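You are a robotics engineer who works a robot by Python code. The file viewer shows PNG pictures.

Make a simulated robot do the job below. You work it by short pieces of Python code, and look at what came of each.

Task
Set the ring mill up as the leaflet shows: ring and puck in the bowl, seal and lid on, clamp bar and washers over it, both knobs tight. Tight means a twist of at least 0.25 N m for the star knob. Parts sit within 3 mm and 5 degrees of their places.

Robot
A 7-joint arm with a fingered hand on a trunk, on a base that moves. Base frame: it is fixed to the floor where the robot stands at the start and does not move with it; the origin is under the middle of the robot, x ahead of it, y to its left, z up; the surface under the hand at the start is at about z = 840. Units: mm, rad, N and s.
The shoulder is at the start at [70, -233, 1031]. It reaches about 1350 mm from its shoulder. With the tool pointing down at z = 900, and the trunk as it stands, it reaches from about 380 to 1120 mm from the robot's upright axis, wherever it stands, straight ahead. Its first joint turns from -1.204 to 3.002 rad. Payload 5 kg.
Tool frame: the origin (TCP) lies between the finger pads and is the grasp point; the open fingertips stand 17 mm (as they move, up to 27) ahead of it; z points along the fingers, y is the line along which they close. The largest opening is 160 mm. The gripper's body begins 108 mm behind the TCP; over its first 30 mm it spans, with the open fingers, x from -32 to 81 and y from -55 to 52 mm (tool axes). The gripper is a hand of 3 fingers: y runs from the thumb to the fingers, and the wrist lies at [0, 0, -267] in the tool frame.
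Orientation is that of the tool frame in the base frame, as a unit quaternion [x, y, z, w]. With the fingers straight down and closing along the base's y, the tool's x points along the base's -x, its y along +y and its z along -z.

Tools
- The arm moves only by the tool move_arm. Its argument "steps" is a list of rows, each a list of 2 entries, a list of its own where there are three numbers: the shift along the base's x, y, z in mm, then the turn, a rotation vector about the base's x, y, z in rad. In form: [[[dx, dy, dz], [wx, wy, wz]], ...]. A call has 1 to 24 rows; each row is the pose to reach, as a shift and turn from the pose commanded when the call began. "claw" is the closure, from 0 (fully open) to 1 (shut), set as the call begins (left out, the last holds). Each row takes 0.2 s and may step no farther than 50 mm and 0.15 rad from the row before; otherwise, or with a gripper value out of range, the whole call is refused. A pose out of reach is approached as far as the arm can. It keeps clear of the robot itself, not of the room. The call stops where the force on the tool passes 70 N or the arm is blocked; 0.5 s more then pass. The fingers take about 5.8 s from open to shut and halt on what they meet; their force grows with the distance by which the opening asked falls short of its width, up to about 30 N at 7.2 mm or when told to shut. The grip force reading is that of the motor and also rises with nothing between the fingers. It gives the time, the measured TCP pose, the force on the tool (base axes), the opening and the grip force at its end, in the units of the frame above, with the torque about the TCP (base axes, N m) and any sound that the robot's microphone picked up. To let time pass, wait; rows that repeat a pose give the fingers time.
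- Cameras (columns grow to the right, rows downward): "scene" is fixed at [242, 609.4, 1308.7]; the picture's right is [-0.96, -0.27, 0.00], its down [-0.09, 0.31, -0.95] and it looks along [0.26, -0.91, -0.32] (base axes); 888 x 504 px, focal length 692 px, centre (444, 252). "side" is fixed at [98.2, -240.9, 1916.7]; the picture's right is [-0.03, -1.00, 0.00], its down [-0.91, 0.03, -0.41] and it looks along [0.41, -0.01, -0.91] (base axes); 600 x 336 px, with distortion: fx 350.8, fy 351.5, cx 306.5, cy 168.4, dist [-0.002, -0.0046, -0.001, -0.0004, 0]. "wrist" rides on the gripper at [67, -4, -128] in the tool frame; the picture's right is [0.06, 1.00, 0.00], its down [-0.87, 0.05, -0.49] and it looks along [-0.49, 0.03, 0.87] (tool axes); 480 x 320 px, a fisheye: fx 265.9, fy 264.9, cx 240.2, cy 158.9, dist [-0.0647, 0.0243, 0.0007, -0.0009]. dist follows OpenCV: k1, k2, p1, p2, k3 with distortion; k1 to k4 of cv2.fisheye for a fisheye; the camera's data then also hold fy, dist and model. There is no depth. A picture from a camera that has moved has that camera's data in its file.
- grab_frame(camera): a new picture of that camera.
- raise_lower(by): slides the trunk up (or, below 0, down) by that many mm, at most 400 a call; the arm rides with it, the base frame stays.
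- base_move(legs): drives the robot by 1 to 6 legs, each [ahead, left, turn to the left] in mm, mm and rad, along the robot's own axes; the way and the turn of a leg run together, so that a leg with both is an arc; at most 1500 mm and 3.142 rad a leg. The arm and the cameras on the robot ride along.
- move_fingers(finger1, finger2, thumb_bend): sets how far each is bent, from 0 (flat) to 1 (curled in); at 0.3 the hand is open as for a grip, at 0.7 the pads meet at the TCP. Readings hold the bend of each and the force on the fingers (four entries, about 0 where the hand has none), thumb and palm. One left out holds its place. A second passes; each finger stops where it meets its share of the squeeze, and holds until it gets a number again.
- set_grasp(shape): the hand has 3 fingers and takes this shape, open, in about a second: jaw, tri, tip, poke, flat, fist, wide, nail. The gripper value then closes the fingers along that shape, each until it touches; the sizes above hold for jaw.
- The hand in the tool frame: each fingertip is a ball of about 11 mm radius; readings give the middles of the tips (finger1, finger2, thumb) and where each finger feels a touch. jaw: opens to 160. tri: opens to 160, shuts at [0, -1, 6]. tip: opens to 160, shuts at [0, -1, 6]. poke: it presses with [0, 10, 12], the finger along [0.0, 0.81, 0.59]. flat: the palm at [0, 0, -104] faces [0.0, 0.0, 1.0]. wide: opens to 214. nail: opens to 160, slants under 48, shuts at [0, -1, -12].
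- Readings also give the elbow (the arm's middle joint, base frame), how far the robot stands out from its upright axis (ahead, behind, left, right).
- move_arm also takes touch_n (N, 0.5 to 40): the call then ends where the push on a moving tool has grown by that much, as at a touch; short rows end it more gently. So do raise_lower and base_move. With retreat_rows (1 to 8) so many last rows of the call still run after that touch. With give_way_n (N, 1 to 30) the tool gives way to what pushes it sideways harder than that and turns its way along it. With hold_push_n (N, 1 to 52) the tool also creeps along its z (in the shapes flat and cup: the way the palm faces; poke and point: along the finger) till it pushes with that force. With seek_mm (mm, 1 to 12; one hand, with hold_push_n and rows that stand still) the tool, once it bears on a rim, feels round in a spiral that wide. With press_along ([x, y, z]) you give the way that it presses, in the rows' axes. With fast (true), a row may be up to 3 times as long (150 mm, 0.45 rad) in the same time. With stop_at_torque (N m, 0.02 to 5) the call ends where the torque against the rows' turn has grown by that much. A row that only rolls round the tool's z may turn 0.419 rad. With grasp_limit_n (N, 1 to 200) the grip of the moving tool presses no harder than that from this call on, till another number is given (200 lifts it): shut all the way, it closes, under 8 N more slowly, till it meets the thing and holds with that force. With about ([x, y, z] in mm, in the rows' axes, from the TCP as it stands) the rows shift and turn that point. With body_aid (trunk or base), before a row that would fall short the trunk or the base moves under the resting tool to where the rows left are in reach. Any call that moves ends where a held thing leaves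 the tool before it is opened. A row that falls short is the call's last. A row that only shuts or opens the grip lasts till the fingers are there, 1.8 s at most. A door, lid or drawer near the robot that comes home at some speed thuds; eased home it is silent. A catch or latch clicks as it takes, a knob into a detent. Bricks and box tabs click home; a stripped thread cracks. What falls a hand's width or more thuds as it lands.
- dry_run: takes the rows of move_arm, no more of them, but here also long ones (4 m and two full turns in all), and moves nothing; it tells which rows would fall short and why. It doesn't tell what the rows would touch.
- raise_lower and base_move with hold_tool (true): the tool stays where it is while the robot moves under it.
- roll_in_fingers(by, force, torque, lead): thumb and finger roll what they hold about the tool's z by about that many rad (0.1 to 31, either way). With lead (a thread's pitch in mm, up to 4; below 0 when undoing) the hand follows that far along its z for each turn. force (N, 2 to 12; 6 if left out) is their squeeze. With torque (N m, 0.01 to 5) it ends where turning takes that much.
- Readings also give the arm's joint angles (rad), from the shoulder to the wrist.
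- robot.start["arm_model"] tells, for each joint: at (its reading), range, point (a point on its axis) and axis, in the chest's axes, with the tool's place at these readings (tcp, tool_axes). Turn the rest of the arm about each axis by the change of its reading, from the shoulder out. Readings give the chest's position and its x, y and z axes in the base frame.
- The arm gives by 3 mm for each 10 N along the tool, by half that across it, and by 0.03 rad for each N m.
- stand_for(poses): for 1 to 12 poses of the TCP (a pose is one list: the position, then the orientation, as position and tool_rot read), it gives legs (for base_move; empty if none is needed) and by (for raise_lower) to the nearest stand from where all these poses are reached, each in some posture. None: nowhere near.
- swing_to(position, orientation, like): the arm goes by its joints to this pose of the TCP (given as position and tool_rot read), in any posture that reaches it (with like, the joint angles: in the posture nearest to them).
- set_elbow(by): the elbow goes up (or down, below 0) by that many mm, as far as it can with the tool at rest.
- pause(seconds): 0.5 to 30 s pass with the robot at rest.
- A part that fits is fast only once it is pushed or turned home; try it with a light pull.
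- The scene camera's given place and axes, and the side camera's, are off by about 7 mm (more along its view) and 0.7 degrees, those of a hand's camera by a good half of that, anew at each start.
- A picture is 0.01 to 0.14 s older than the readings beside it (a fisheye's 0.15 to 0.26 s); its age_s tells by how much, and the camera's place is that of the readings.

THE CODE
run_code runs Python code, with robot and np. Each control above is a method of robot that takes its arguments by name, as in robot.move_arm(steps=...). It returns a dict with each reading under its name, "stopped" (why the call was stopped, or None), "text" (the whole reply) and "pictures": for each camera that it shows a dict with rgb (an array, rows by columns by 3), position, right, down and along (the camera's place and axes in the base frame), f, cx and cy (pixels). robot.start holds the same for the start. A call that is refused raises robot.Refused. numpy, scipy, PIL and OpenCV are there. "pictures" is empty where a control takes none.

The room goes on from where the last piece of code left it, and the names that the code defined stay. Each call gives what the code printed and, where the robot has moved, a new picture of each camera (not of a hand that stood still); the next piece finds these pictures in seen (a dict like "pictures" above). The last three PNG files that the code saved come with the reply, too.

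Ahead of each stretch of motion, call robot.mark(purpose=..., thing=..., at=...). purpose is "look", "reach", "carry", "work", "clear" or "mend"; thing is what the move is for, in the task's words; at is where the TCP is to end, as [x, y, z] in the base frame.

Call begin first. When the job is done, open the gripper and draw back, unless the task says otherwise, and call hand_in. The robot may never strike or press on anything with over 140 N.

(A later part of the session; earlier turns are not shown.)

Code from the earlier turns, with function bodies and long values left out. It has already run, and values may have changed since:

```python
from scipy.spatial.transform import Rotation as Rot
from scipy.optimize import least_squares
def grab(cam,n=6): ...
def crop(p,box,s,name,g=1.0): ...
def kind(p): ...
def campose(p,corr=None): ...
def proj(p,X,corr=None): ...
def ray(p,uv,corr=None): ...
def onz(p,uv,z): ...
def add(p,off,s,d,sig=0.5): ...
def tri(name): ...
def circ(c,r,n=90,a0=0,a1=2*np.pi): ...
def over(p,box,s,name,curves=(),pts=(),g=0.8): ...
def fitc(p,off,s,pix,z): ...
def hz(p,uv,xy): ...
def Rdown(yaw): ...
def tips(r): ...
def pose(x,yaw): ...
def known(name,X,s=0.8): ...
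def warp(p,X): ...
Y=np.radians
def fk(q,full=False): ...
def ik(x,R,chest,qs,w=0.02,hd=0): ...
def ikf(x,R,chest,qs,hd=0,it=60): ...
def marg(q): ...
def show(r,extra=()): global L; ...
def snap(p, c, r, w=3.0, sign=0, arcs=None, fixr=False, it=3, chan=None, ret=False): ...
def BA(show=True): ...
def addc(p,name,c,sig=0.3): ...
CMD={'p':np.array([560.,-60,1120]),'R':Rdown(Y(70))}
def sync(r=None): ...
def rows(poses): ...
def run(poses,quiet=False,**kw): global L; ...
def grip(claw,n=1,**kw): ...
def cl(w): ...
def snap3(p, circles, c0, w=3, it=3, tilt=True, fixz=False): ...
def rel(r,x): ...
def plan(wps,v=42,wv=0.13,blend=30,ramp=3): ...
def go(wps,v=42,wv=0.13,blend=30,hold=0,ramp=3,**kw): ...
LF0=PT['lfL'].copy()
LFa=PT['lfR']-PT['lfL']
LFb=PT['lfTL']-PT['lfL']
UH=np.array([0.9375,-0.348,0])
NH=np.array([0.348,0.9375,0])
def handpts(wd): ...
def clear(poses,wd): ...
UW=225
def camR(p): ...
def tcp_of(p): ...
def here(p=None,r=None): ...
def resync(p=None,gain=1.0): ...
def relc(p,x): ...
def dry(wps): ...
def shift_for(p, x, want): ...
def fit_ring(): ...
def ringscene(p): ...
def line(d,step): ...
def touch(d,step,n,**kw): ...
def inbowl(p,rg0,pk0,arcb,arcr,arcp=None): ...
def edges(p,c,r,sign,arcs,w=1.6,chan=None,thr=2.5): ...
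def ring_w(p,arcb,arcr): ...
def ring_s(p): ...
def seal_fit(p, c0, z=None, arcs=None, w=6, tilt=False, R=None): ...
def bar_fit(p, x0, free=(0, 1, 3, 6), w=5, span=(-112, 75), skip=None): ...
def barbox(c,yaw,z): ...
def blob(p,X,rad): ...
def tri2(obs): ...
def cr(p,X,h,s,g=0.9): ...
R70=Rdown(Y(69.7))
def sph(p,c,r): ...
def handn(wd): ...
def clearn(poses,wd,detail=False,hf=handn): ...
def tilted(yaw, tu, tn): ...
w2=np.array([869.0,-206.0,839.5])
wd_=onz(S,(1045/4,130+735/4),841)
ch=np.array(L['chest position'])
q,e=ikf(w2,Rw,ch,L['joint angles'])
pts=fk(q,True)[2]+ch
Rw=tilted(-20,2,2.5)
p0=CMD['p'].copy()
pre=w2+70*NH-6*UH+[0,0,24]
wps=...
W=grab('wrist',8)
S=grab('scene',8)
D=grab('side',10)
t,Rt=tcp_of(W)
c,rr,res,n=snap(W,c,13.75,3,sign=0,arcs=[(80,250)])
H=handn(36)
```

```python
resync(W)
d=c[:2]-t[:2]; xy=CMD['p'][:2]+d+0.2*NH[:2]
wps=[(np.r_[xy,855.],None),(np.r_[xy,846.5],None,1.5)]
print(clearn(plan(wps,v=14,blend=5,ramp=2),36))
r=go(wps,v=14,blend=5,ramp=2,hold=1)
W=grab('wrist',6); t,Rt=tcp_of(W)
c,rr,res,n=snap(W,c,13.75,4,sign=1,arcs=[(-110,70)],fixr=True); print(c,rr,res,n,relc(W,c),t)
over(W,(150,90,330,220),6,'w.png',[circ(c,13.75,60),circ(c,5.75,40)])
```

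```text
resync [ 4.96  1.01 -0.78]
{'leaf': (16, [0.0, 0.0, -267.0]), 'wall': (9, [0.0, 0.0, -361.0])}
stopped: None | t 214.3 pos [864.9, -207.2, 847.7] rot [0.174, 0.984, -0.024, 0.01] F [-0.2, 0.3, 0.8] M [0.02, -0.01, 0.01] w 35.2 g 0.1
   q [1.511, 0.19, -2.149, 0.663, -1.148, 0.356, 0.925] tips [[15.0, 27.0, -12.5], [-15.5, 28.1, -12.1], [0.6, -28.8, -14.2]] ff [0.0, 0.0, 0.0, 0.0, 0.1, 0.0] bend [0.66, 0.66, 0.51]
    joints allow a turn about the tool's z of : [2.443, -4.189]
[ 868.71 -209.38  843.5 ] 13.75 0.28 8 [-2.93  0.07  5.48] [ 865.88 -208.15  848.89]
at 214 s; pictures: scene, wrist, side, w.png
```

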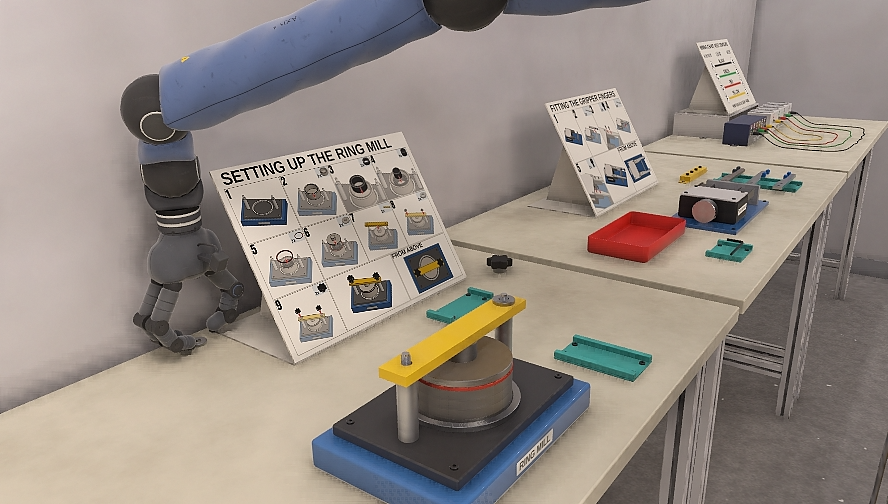

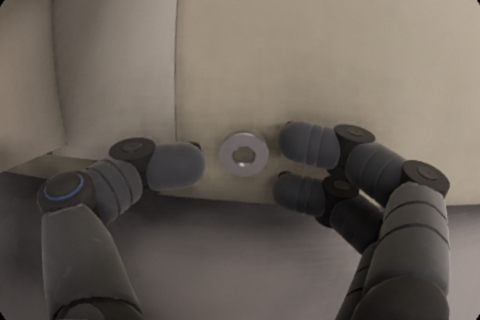

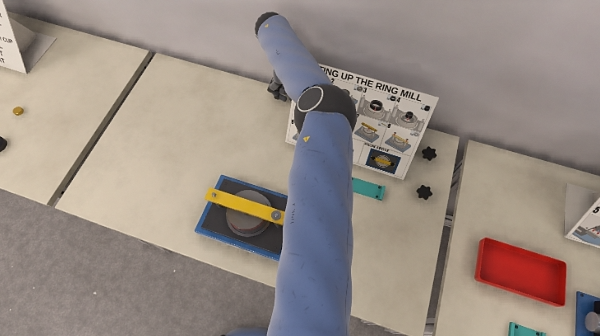

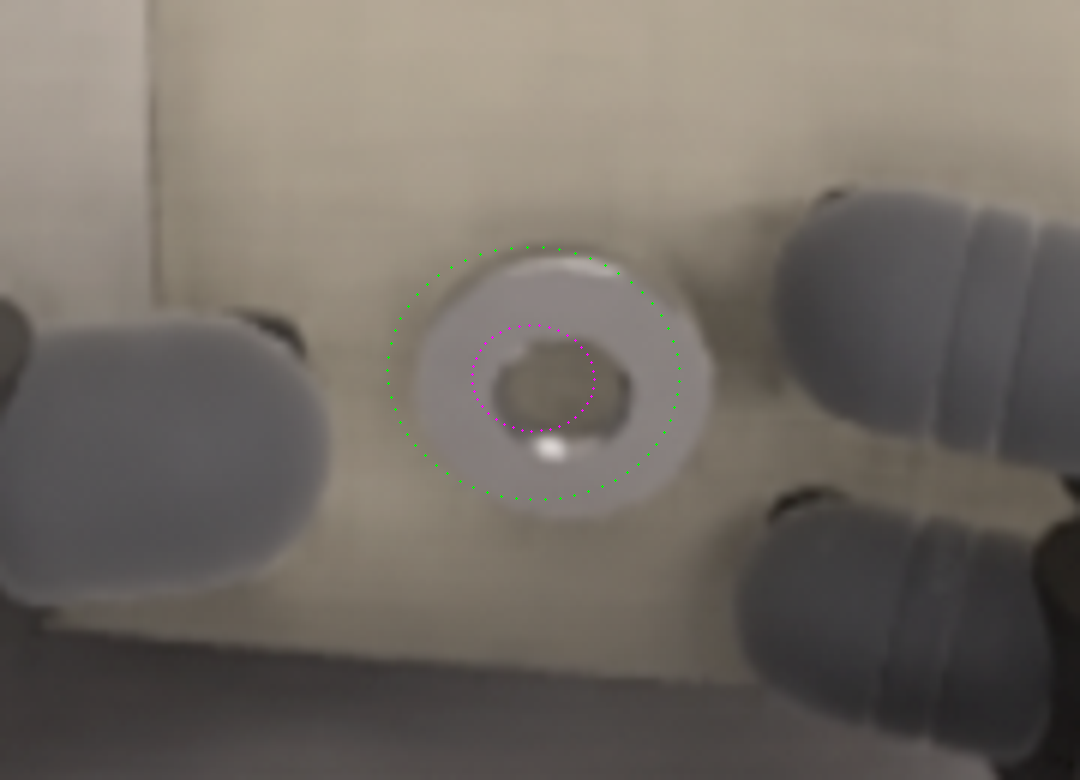

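```python
c=onz(W,(244.2,155.5),843.5); print(c,relc(W,c))
c,rr,res,n=snap(W,c,13.75,3,sign=1,arcs=[(-130,90)],chan=(0,1,-1)); print(c,rr,res,n,relc(W,c),t,CMD['p'])
over(W,(150,90,330,220),6,'w.png',[circ(c,rr,60),circ(c,5.75,40)])
print(L['chest position'],L['robot x, y, heading'],L['chest axes'])
print(tcp_of(grab('wrist',1))[0])
```

```text
[ 870.97 -206.91  843.5 ] [-4.19  3.18  5.38]
[ 871.34 -207.26  843.5 ] 13.86 0.29 74 [-4.66  2.97  5.4 ] [ 865.88 -208.15  848.89] [ 869.76 -206.14  846.5 ]
[-159.2, 25.5, 1409.5] [-167.5, 30.3, -0.003] [[1.0, -0.002, -0.0061], [0.0021, 1.0, 0.0029], [0.0061, -0.0029, 1.0]]
[ 865.88 -208.15  848.89]
at 214 s; pictures: w.png
```

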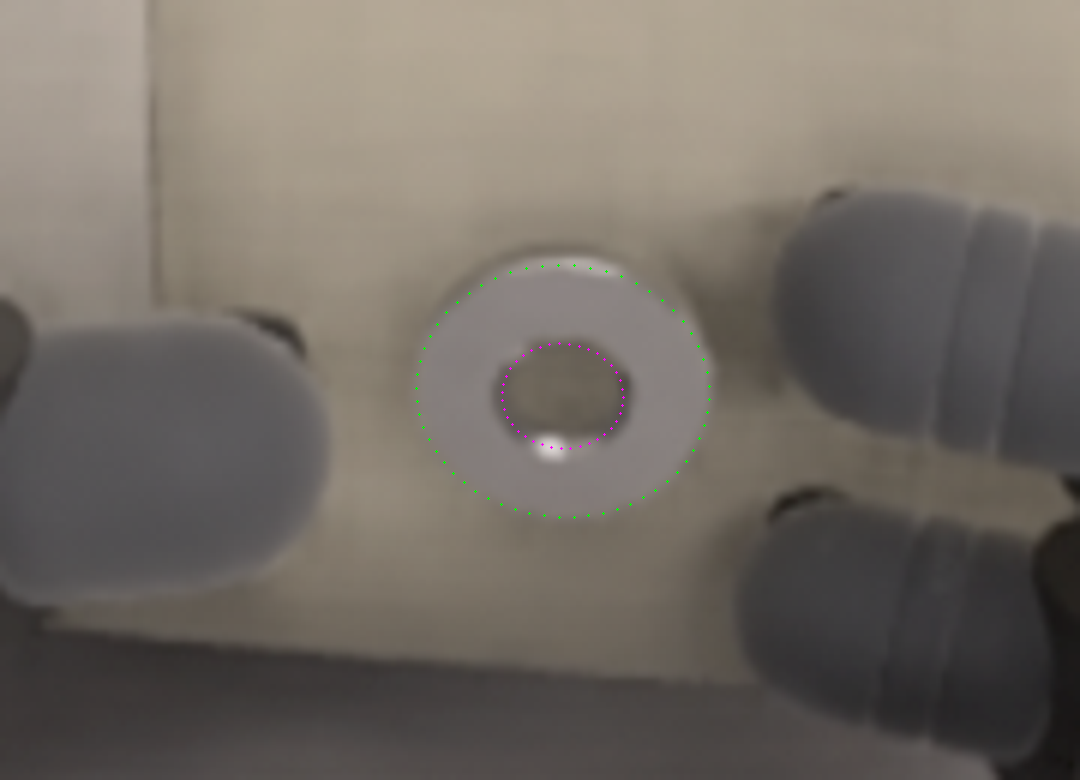

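```python
resync(W)
xy=CMD['p'][:2]+(c[:2]-t[:2])-0.4*NH[:2]+0.3*UH[:2]
run([(np.r_[xy,845.5],CMD['R'])],quiet=True)
touch([0,0,-9],1.5,3.0)
W=grab('wrist',3); t,Rt=tcp_of(W)
c2,rr,res,n=snap(W,c,13.75,4,sign=1,arcs=[(-60,20)],chan=(0,1,-1),fixr=True); print(c2,rr,res,n,relc(W,c2),relc(W,c),t)
over(W,(150,90,330,220),6,'w.png',[circ(c2,rr,60),circ(c2,5.75,40)])
if L['stopped'] and np.abs(relc(W,c)[:2]).max()<3 and t[2]<843:
    r=grip(1.0,3,grasp_limit_n=5,hold_push_n=3); CMD['p'][:2]=xy
    Wg=grab('wrist',6); crop(Wg,(170,100,320,220),7,'g.png',0.7)
    S=grab('scene',6); crop(S,(120,280,260,380),8,'s.png',0.7)
```

```text
resync [-4.37 -1.54  1.8 ]
stopped: stopped in row 6: the force on the tool changed by as much as was asked; the commanded pose now lies on the row's line, as far along as the tool got | t 216.6 pos [872.4, -207.2, 839.8] rot [0.175, 0.984, -0.024, 0.01] F [1.4, -0.4, 2.2] M [0.05, 0.04, 0.0] w 35.2 g 0.0
   q [1.491, 0.159, -2.168, 0.586, -1.147, 0.391, 0.895] tips [[15.0, 27.0, -12.5], [-15.5, 28.1, -12.1], [0.6, -28.8, -14.2]] ff [2.0, 0.0, 0.0, 0.0, 0.0, 0.2] bend [0.66, 0.66, 0.51]
    touch : [[21.0, 22.3, -0.9], None, None]
    joints allow a turn about the tool's z of : [2.618, -4.189]
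    stopped in row 6 : the force on the tool changed by as much as was asked; the commanded pose now lies on the row's line, as far along as the tool got
[ 870.88 -206.54  843.5 ] 13.75 0.38 27 [ 1.67  0.1  -4.3 ] [ 0.99 -0.41 -4.26] [ 872.46 -207.43  839.25]
stopped: None | t 218.8 pos [872.5, -207.6, 839.7] rot [0.175, 0.984, -0.024, 0.011] F [-0.3, 0.0, 2.1] M [-0.04, -0.03, -0.02] w 14.6 g 4.8
   q [1.489, 0.157, -2.168, 0.583, -1.147, 0.391, 0.895] tips [[14.7, 17.1, -12.0], [-15.3, 17.4, -11.9], [0.6, -22.2, -12.5]] ff [4.6, 2.7, 0.0, 0.1, 5.5, 0.1] bend [0.72, 0.72, 0.56]
    mean force : [-0.04, -0.06, 2.38]
    touch : [[11.5, 12.0, -2.1], [-9.1, 9.8, -1.7], [-1.0, -14.0, -2.3]]
    joints allow a turn about the tool's z of : [2.618, -4.189]
at 219 s; pictures: scene, wrist, side, w.png, g.png, s.png
```

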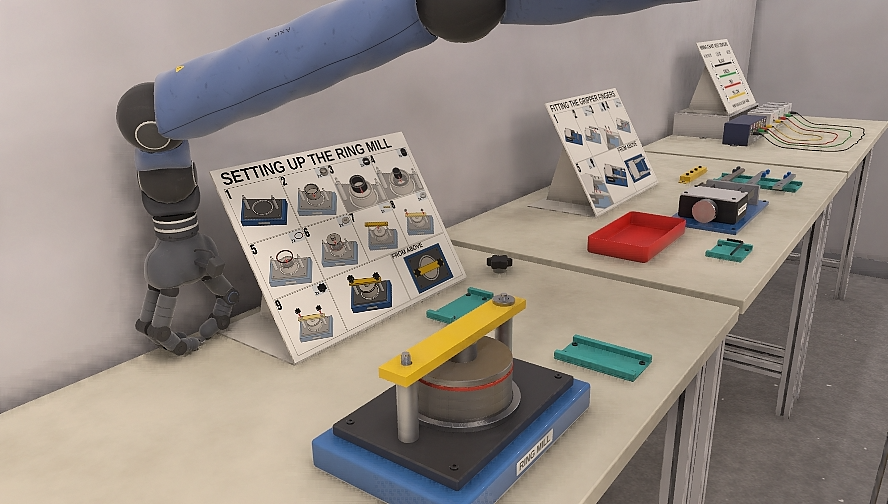

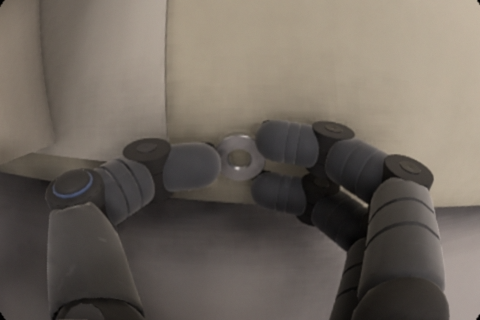

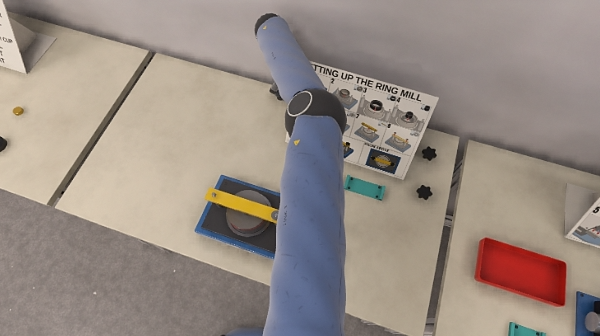

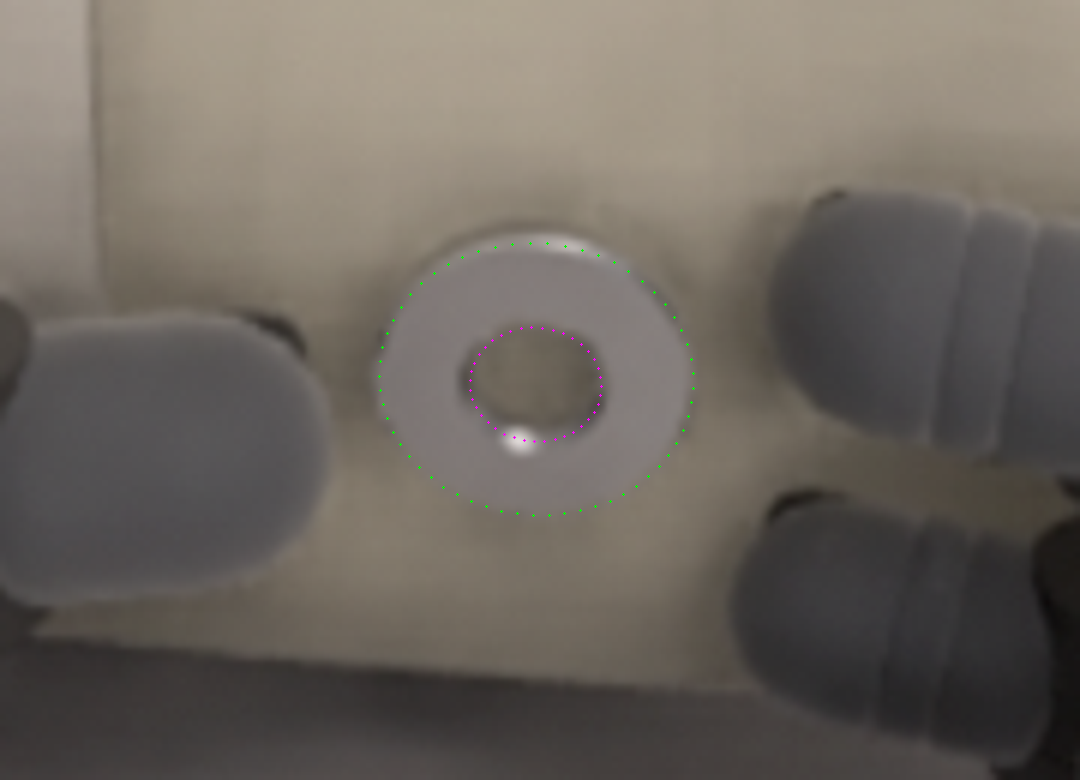

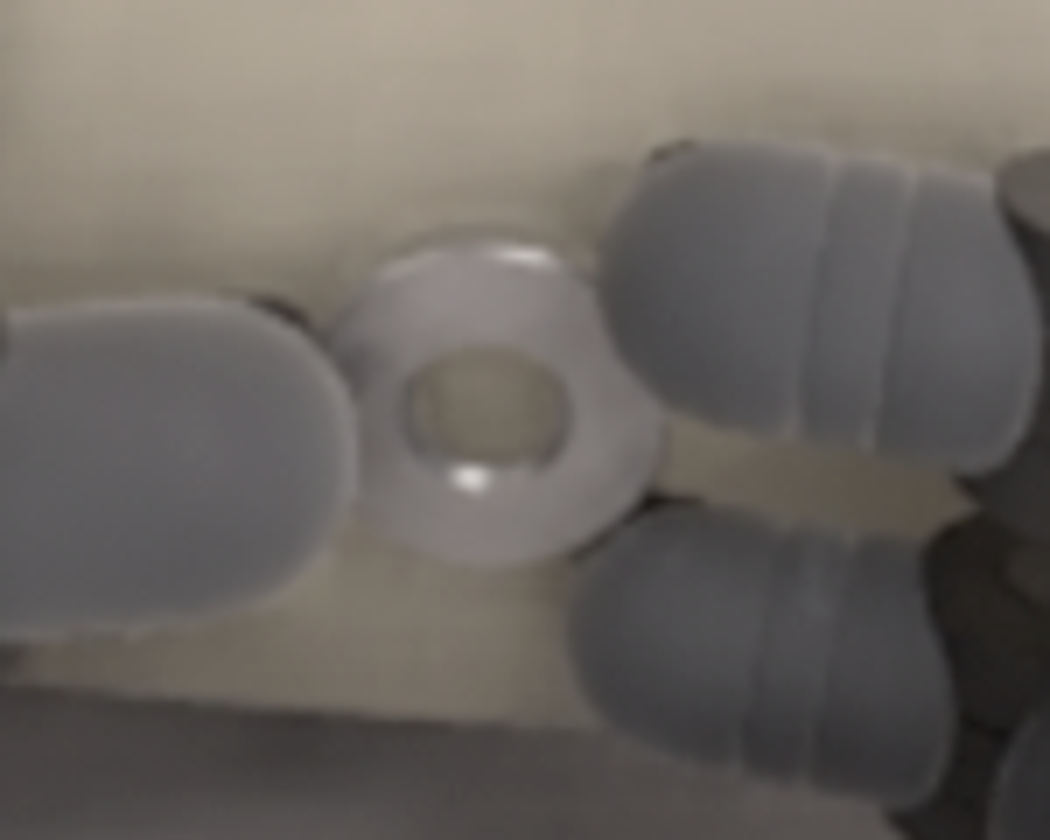

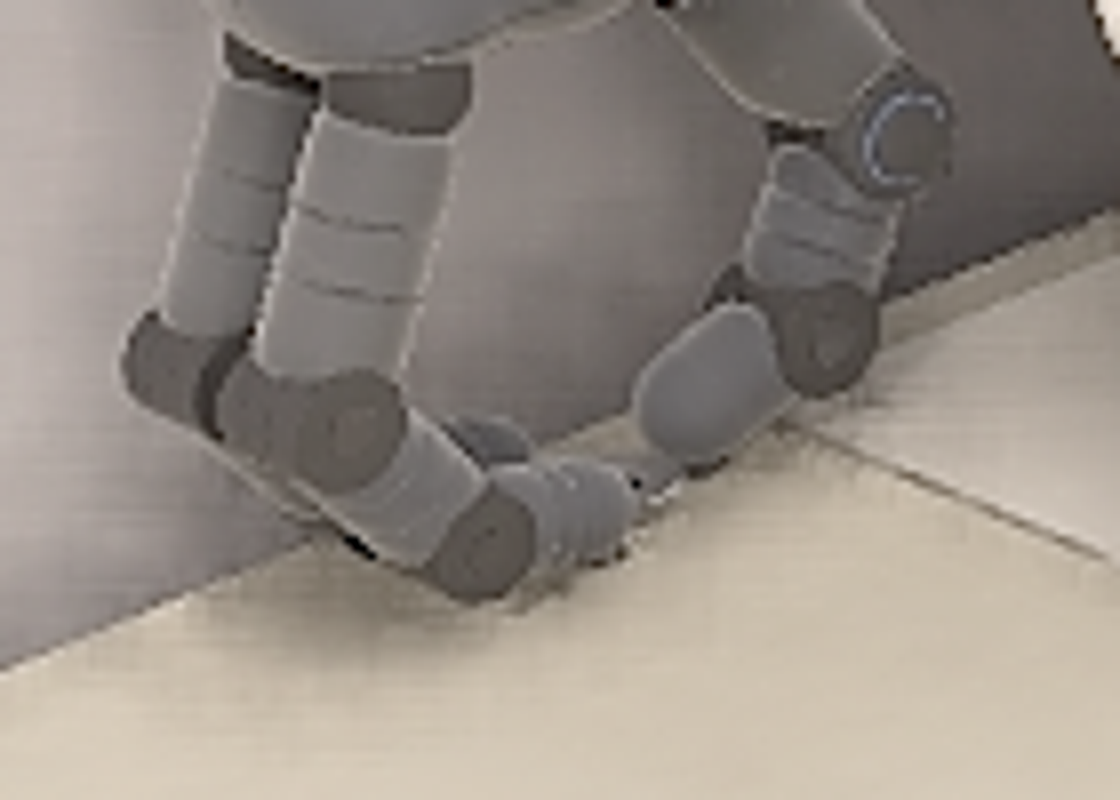

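```python
robot.mark(purpose='carry',thing='second washer',at=[450.3,18.0,979])
RA=Rot.from_euler('z',Y(75))*Rw
r=run(line(np.array([0,0,20.])+2*NH-1*UH,7))
if r['stopped'] is None and r['width']>10 and r['finger forces'][4]>2:
    wps=[(w2+75*NH-14*UH+[0,0,30],Rw,2.0),(w2+125*NH-80*UH+[0,0,75],Rw,1.2),(np.array([600,-15,1035.]),Rot.from_euler('z',Y(45))*Rw),(np.array([449.6,18.0,1036.]),RA)]
    print(clearn(plan(wps,v=36,blend=22),20))
    r=go(wps,v=36,blend=22,hold=1)
    W=grab('wrist',10);S=grab('scene',10);D=grab('side',8)
    crop(W,(200,90,290,190),10,'w2.png',0.8)
```

```text
stopped: None | t 219.8 pos [872.7, -204.8, 856.7] rot [0.174, 0.984, -0.025, 0.011] F [0.0, 0.6, 0.6] M [-0.04, 0.01, 0.04] w 14.4 g 4.8
   q [1.513, 0.173, -2.152, 0.625, -1.164, 0.375, 0.904] tips [[14.7, 17.1, -12.0], [-14.7, 17.3, -11.1], [0.6, -22.2, -12.5]] ff [2.4, 2.5, 0.1, 0.0, 4.7, 0.0] bend [0.72, 0.72, 0.56]
    touch : [[9.5, 9.6, -2.4], [-9.1, 10.5, -2.3], [1.1, -14.5, -2.7]]
    joints allow a turn about the tool's z of : [2.443, -4.189]
{'leaf': (25, [0.0, 0.0, -230.0]), 'wall': (10, [0.0, 0.0, -361.0])}
stopped: None | t 225.6 pos [448.5, 17.3, 1034.6] rot [-0.46, 0.888, -0.012, 0.022] F [0.7, -0.5, 0.2] M [0.01, 0.01, -0.01] w 13.9 g 5.0
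   q [1.862, 0.374, -1.962, 2.105, -1.206, 0.038, 0.738] tips [[14.6, 17.2, -10.8], [-14.7, 17.3, -11.1], [0.6, -22.2, -12.5]] ff [1.7, 3.3, 0.0, 0.1, 4.6, 0.0] bend [0.72, 0.72, 0.56]
    touch : [[8.3, 10.1, -1.0], [-9.4, 10.8, -1.8], [1.4, -14.7, -1.9]]
    joints allow a turn about the tool's z of : [2.269, -3.84]
at 226 s; pictures: scene, wrist, side, w2.png
```

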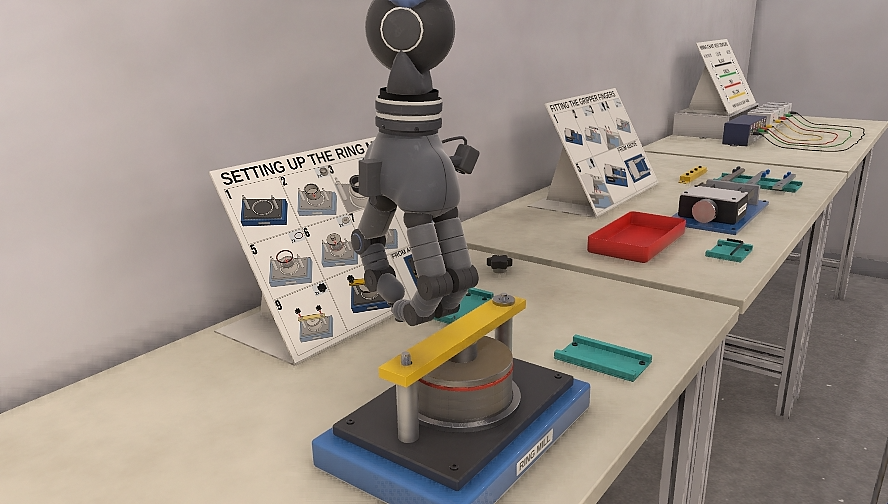

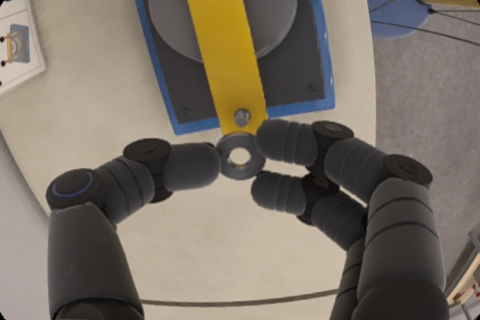

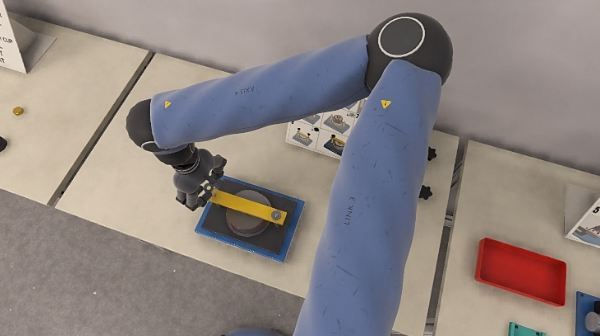

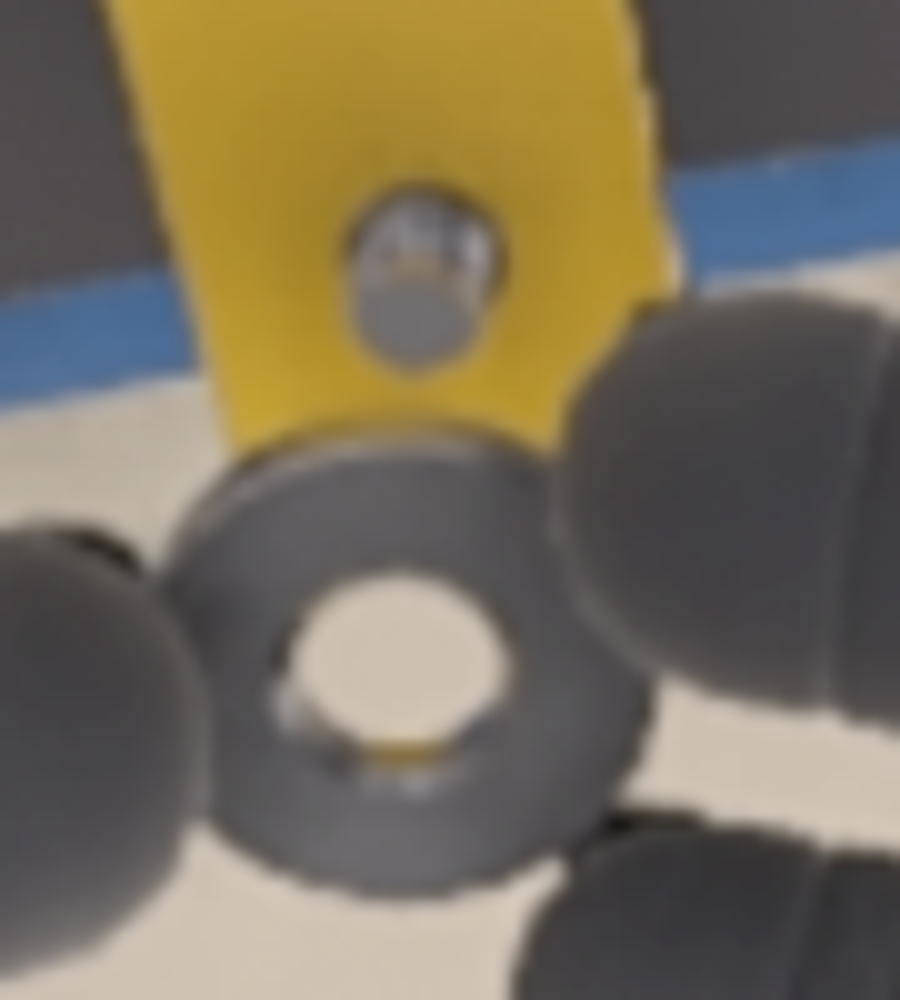

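```python
t,Rt=tcp_of(W); print(t,CMD['p'])
for dz in (0.5,1.0,2.0):
    cw,rw,res,n=snap(W,onz(W,(240.0,156.0),t[2]+dz),5.5,3,sign=-1); print('hole',cw,rw,res,n,relc(W,cw))
cw,rw,res,n=snap(W,onz(W,(240.0,156.0),t[2]+1.0),5.5,3,sign=-1)
sA=onz(W,(241.3,122.3),988.7); print(sA, sA[:2]-cw[:2])
over(W,(200,90,290,190),10,'w.png',[circ(cw,rw,40),circ(cw+[0,0,2],13.75,80),circ(cw-[0,0,2],13.75,80),circ(sA,3.8,30),circ(np.r_[sA[:2],977.5],5,40)])
over(S,(365,280,455,380),10,'s.png',[circ(cw,rw,40),circ(cw+[0,0,2],13.75,80),circ(cw-[0,0,2],13.75,80),circ(sA,3.8,30),circ(np.r_[sA[:2],977.5],5,40)])
```

```text
[ 449.52   17.77 1034.52] [ 449.6   18.  1036. ]
hole [ 449.92   19.39 1035.02] 5.35 0.11 120 [-1.57  0.59 -0.48]
hole [ 449.74   19.15 1035.52] 5.32 0.13 120 [-1.29  0.57 -0.99]
hole [ 449.39   18.68 1036.52] 5.28 0.12 120 [-0.73  0.54 -2.01]
[450.59  18.56 988.7 ] [ 0.85 -0.59]
at 226 s; pictures: w.png, s.png
```

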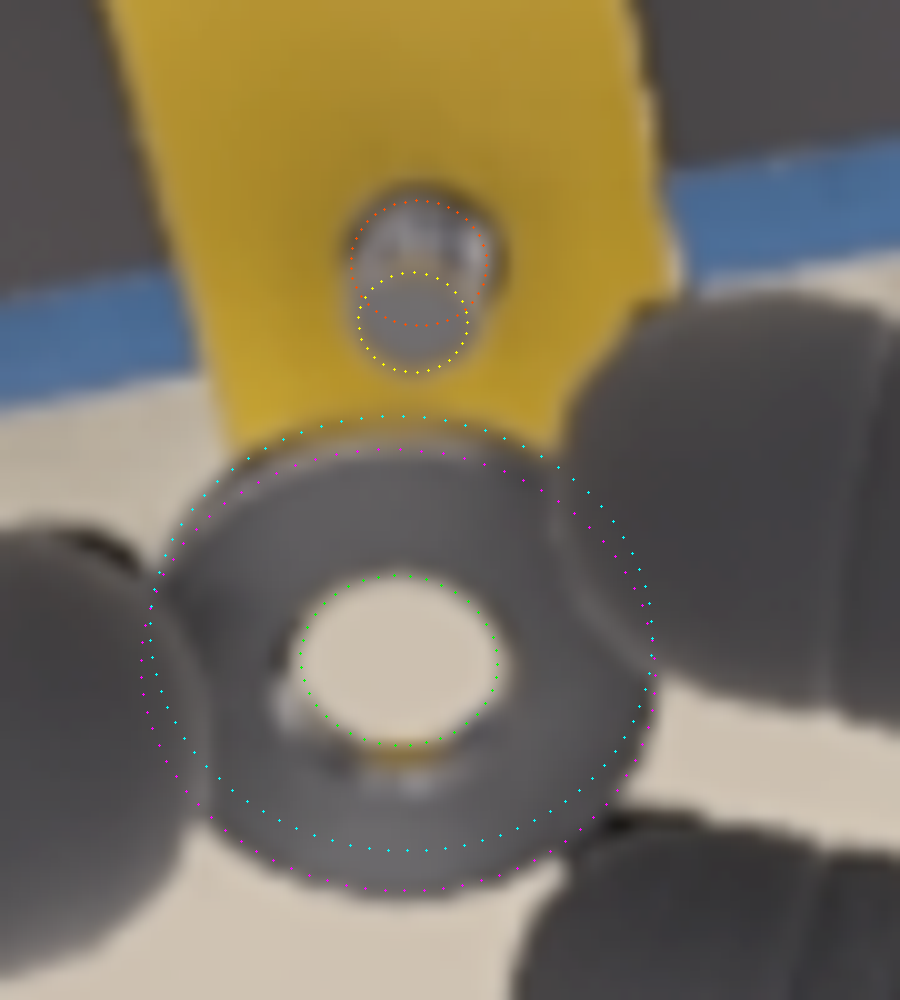

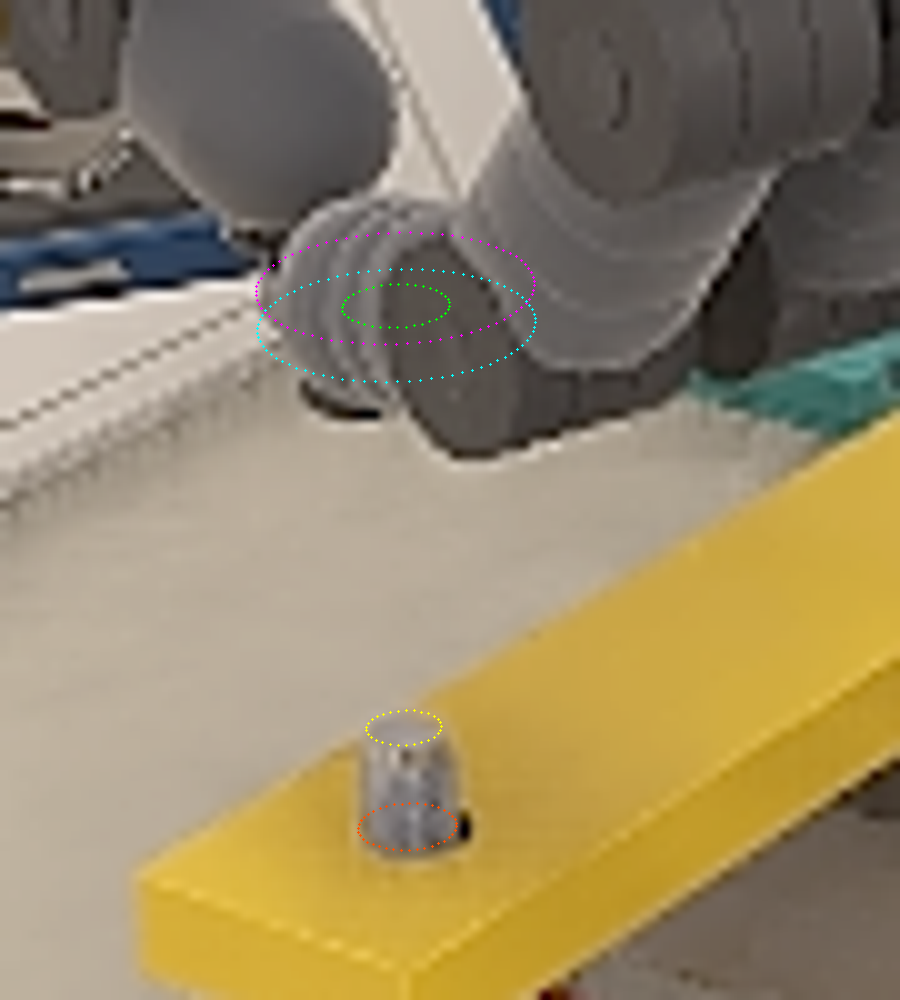

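```python
xy=CMD['p'][:2]+np.array([1.1,-0.65])
go([(np.r_[xy,1015.],None),(np.r_[xy,993.],None)],v=16,ramp=1,blend=8,quiet=True)
r=touch([0,0,-17],3,2.5)
W=grab('wrist',4); crop(W,(180,100,300,210),8,'w.png',0.8)
S=grab('scene',6); crop(S,(365,310,455,390),10,'s.png',0.8)
```

```text
stopped: stopped in row 3: the force on the tool changed by as much as was asked; the commanded pose now lies on the row's line, as far along as the tool got | t 228.0 pos [451.4, 16.2, 987.9] rot [-0.46, 0.888, -0.012, 0.026] F [0.9, -0.7, -0.2] M [0.0, 0.01, 0.0] w 13.4 g 5.4
   q [1.801, 0.363, -2.002, 2.082, -1.171, -0.038, 0.719] tips [[15.2, 14.9, -11.7], [-14.5, 14.7, -11.6], [-0.2, -20.1, -12.7]] ff [1.6, 2.4, 0.1, 0.0, 3.1, 0.0] bend [0.73, 0.73, 0.56]
    touch : [[10.0, 8.4, -5.3], [-9.9, 8.2, -6.9], [2.9, -13.1, -1.5]]
    joints allow a turn about the tool's z of : [2.269, -3.84]
    stopped in row 3 : the force on the tool changed by as much as was asked; the commanded pose now lies on the row's line, as far along as the tool got
at 228 s; pictures: scene, wrist, side, w.png, s.png
```

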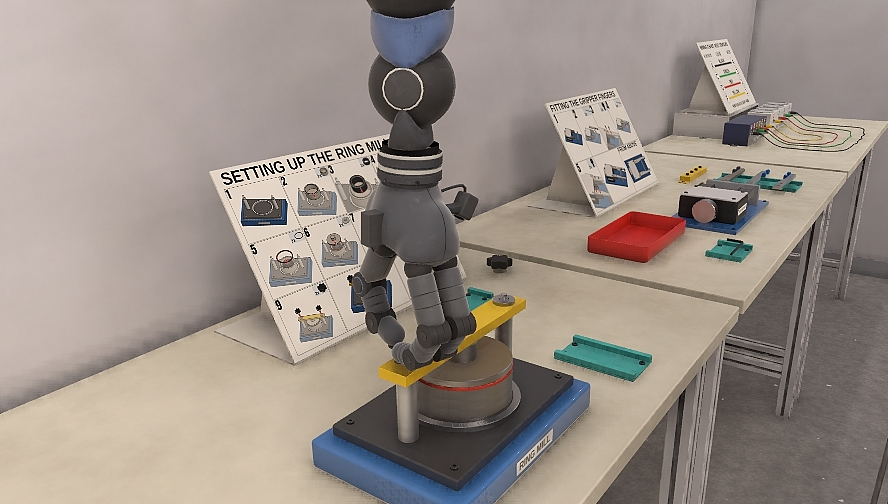

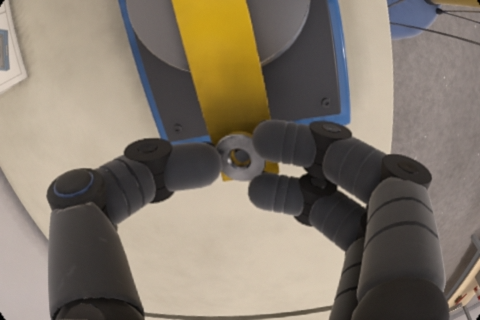

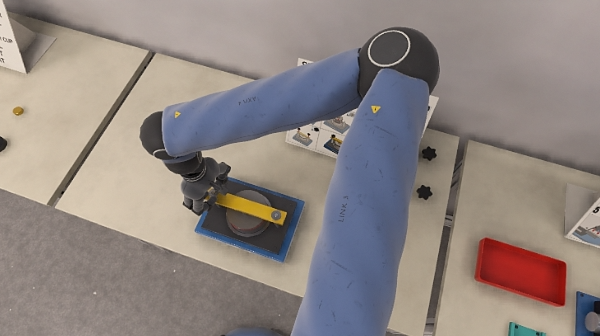

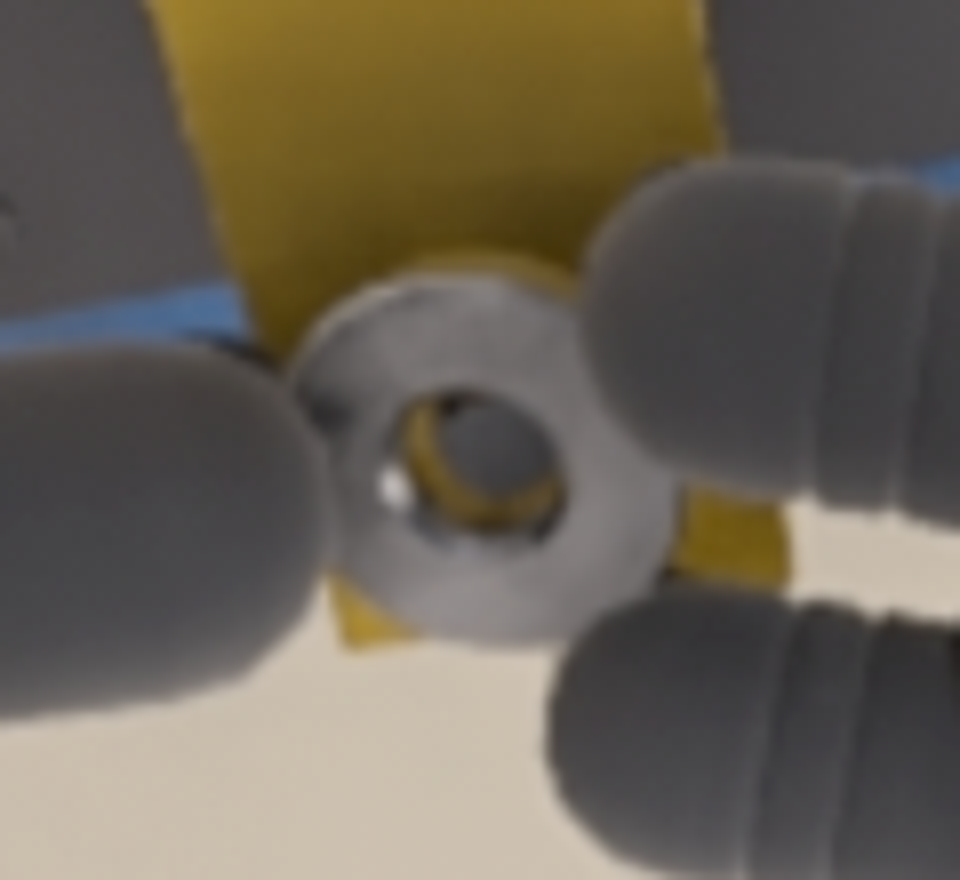

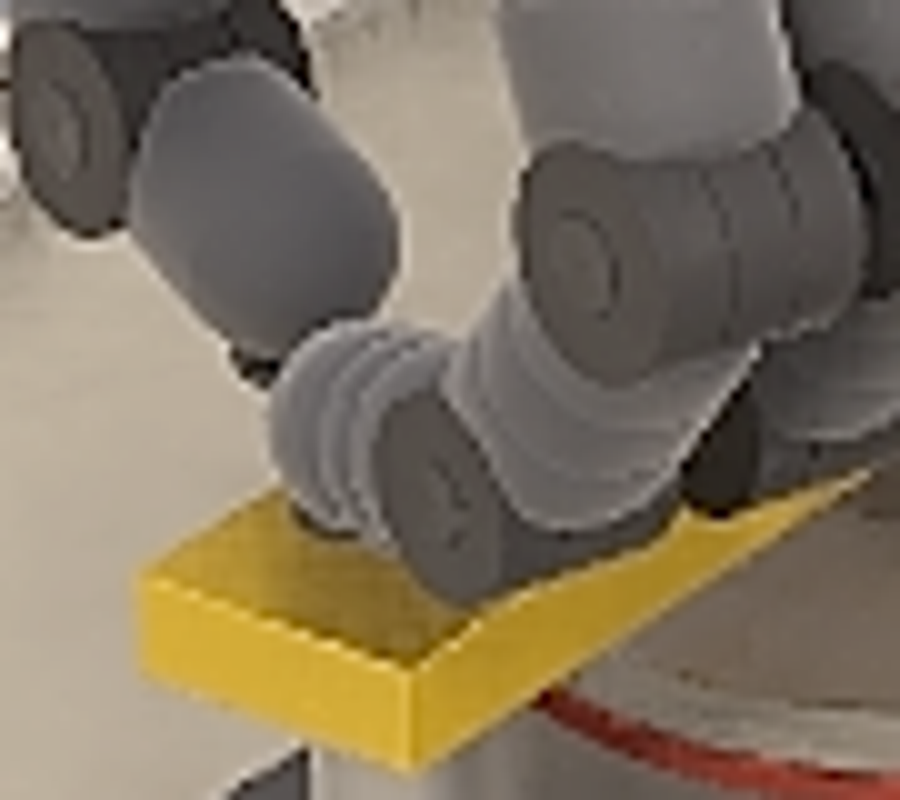

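```python
W=grab('wrist',14); crop(W,(205,120,275,190),15,'w.png',0.8)
t,Rt=tcp_of(W); print(t,CMD['p'])
```

```text
[451.79  15.5  987.46] [450.7   17.35 987.9 ]
at 228 s; pictures: w.png
```

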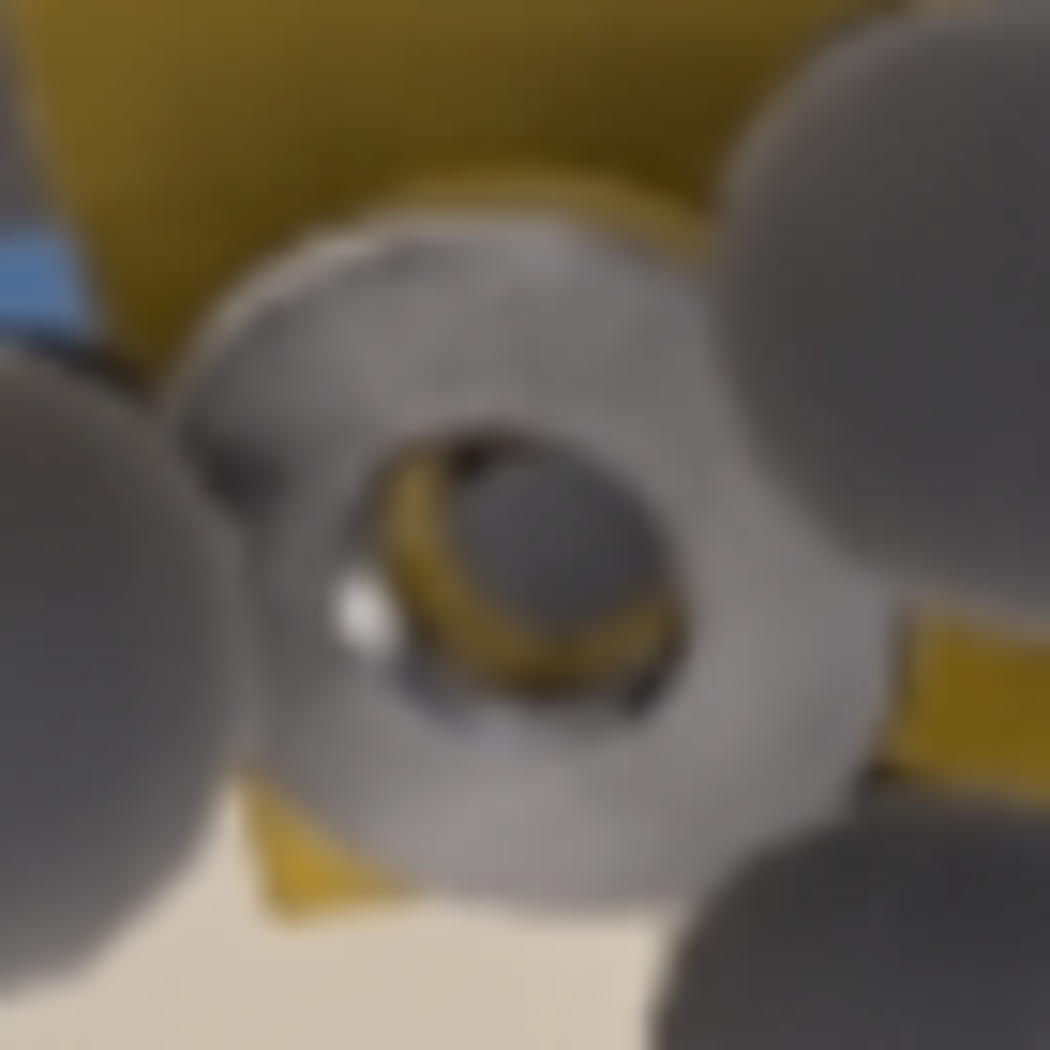

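```python
def px(l,box=(205,120),s=15.): return np.array(l,float)/s+np.array(box)
def fitw(p,sets,x0,t,Rt,prior=None):
    th=np.linspace(0,2*np.pi,1441)
    def P(x,dz,r): return t+Rt.apply(x[:3]+Rot.from_rotvec([x[3],x[4],0]).apply(np.c_[r*np.cos(th),r*np.sin(th),0*th+dz]))
    def res(x):
        o=[]
        for dz,r,E in sets:
            r_=x[5] if r=='h' else r; dz_=x[6] if dz else 0
            uv=proj(p,P(x,dz_,r_)); cen=uv.mean(0)
            for e in E:
                d=np.linalg.norm(uv-e,axis=1); j=d.argmin(); tt=uv[(j+1)%1440]-uv[j-1]; n=np.array([tt[1],-tt[0]])/np.linalg.norm(tt); o.append((e-uv[j])@n)
        return np.r_[o,(x[5]-6.1)/.4,(x[6]-4)/.7,prior(x) if prior else []]
    so=least_squares(res,x0,diff_step=None,x_scale=[1,1,1,.05,.05,1,1]); return so,P
outer=px([(180,420),(250,310),(350,250),(480,222),(600,238),(690,275),(895,620),(880,720),(670,905),(570,915),(460,900),(340,848),(260,780)])
inner=px([(490,428),(570,445),(640,500),(680,570),(690,640),(645,712),(560,742),(450,722),(340,530),(400,452)])
ibot=px([(385,530),(420,610),(480,665),(560,688),(630,668)])
obot=px([(440,178),(530,168),(620,180),(690,212)])
so,P=fitw(W,[(0,13.85,outer),(0,'h',inner),(1,'h',ibot),(1,13.85,obot)],[0,0,-6,-.2,0,6.1,4],t,Rt)
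x=so.x; print(x[:3],np.degrees(x[3:5]),x[5:],np.abs(so.fun).mean()); J=so.jac; print(np.sqrt(np.diag(np.linalg.inv(J.T@J)))*.4)
Rwash=Rt*Rot.from_rotvec([x[3],x[4],0]); nrm=-Rwash.apply([0,0,1]); top=t+Rt.apply(x[:3]); bot=top-4*nrm
sA=onz(W,px([(560,535)])[0],988.7); print('normal',nrm,np.degrees(np.arccos(nrm[2])),'top',top,'bot',bot,'stud',sA,relc(W,sA))
over(W,(205,120,275,190),15,'w.png',[P(x,0,13.85)[::12],P(x,0,x[5])[::24],P(x,x[6],x[5])[::24],P(x,x[6],13.85)[::12],circ(sA,3.8,40)])
```

```text
[-1.63  0.32 -3.46] [-15.51  -1.41] [6.3  4.48] 0.3302464467867842
[0.43 0.07 0.81 0.02 0.02 0.07 0.2 ]
normal [ 0.15 -0.18  0.97] 13.243489311614931 top [452.27  17.   990.95] bot [451.68  17.71 987.06] stud [450.61  17.14 988.7 ] [-0.71  1.85 -1.3 ]
at 228 s; pictures: w.png
```

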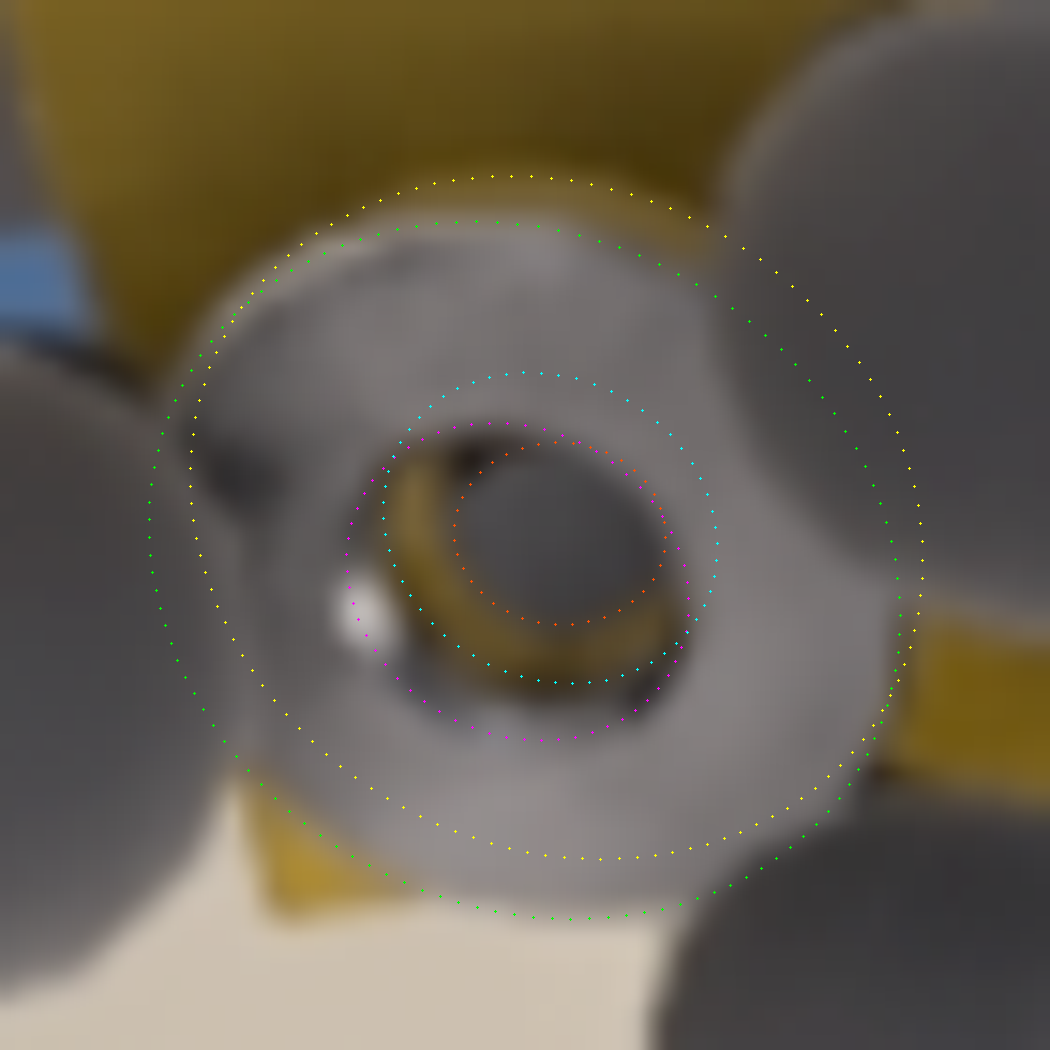

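```python
robot.mark(purpose='mend',thing='second washer',at=[450.3,17.0,982])
xw=x.copy(); cen=(top+bot)/2; ct=Rt.inv().apply(cen-t)
ax=np.cross(nrm,[0,0,1.]); ax/=np.linalg.norm(ax)
ps=[]
for f in (1/3,2/3,1,1):
    dR=Rot.from_rotvec(ax*Y(11.5)*f); c_=cen+f*np.r_[sA[:2]-cen[:2],0]+np.array([0,0,3.0*min(1,1.5*f)])
    ps.append((CMD['p']+(c_-(dR*Rt).apply(ct))-t,dR*CMD['R']))
r=run(ps)
W=grab('wrist',14); crop(W,(205,120,275,190),15,'w.png',0.8); t,Rt=tcp_of(W); print(t,CMD['p'])
```

```text
stopped: None | t 229.1 pos [451.0, 17.3, 990.2] rot [-0.459, 0.881, -0.108, 0.046] F [-0.2, 0.3, -0.2] M [0.03, -0.03, -0.01] w 12.5 g 4.5
   q [1.857, 0.222, -2.065, 2.107, -1.257, -0.11, 0.869] tips [[15.2, 14.9, -11.7], [-14.5, 14.7, -11.6], [-0.2, -20.1, -12.7]] ff [2.1, 2.9, 0.2, 0.0, 4.0, 0.1] bend [0.73, 0.73, 0.56]
    touch : [[9.4, 8.1, -6.5], [-9.2, 8.0, -7.8], [2.6, -13.2, -1.3]]
    joints allow a turn about the tool's z of : [2.094, -4.014]
[449.6   15.62 990.71] [449.52  16.92 991.19]
at 229 s; pictures: scene, wrist, side, w.png
```

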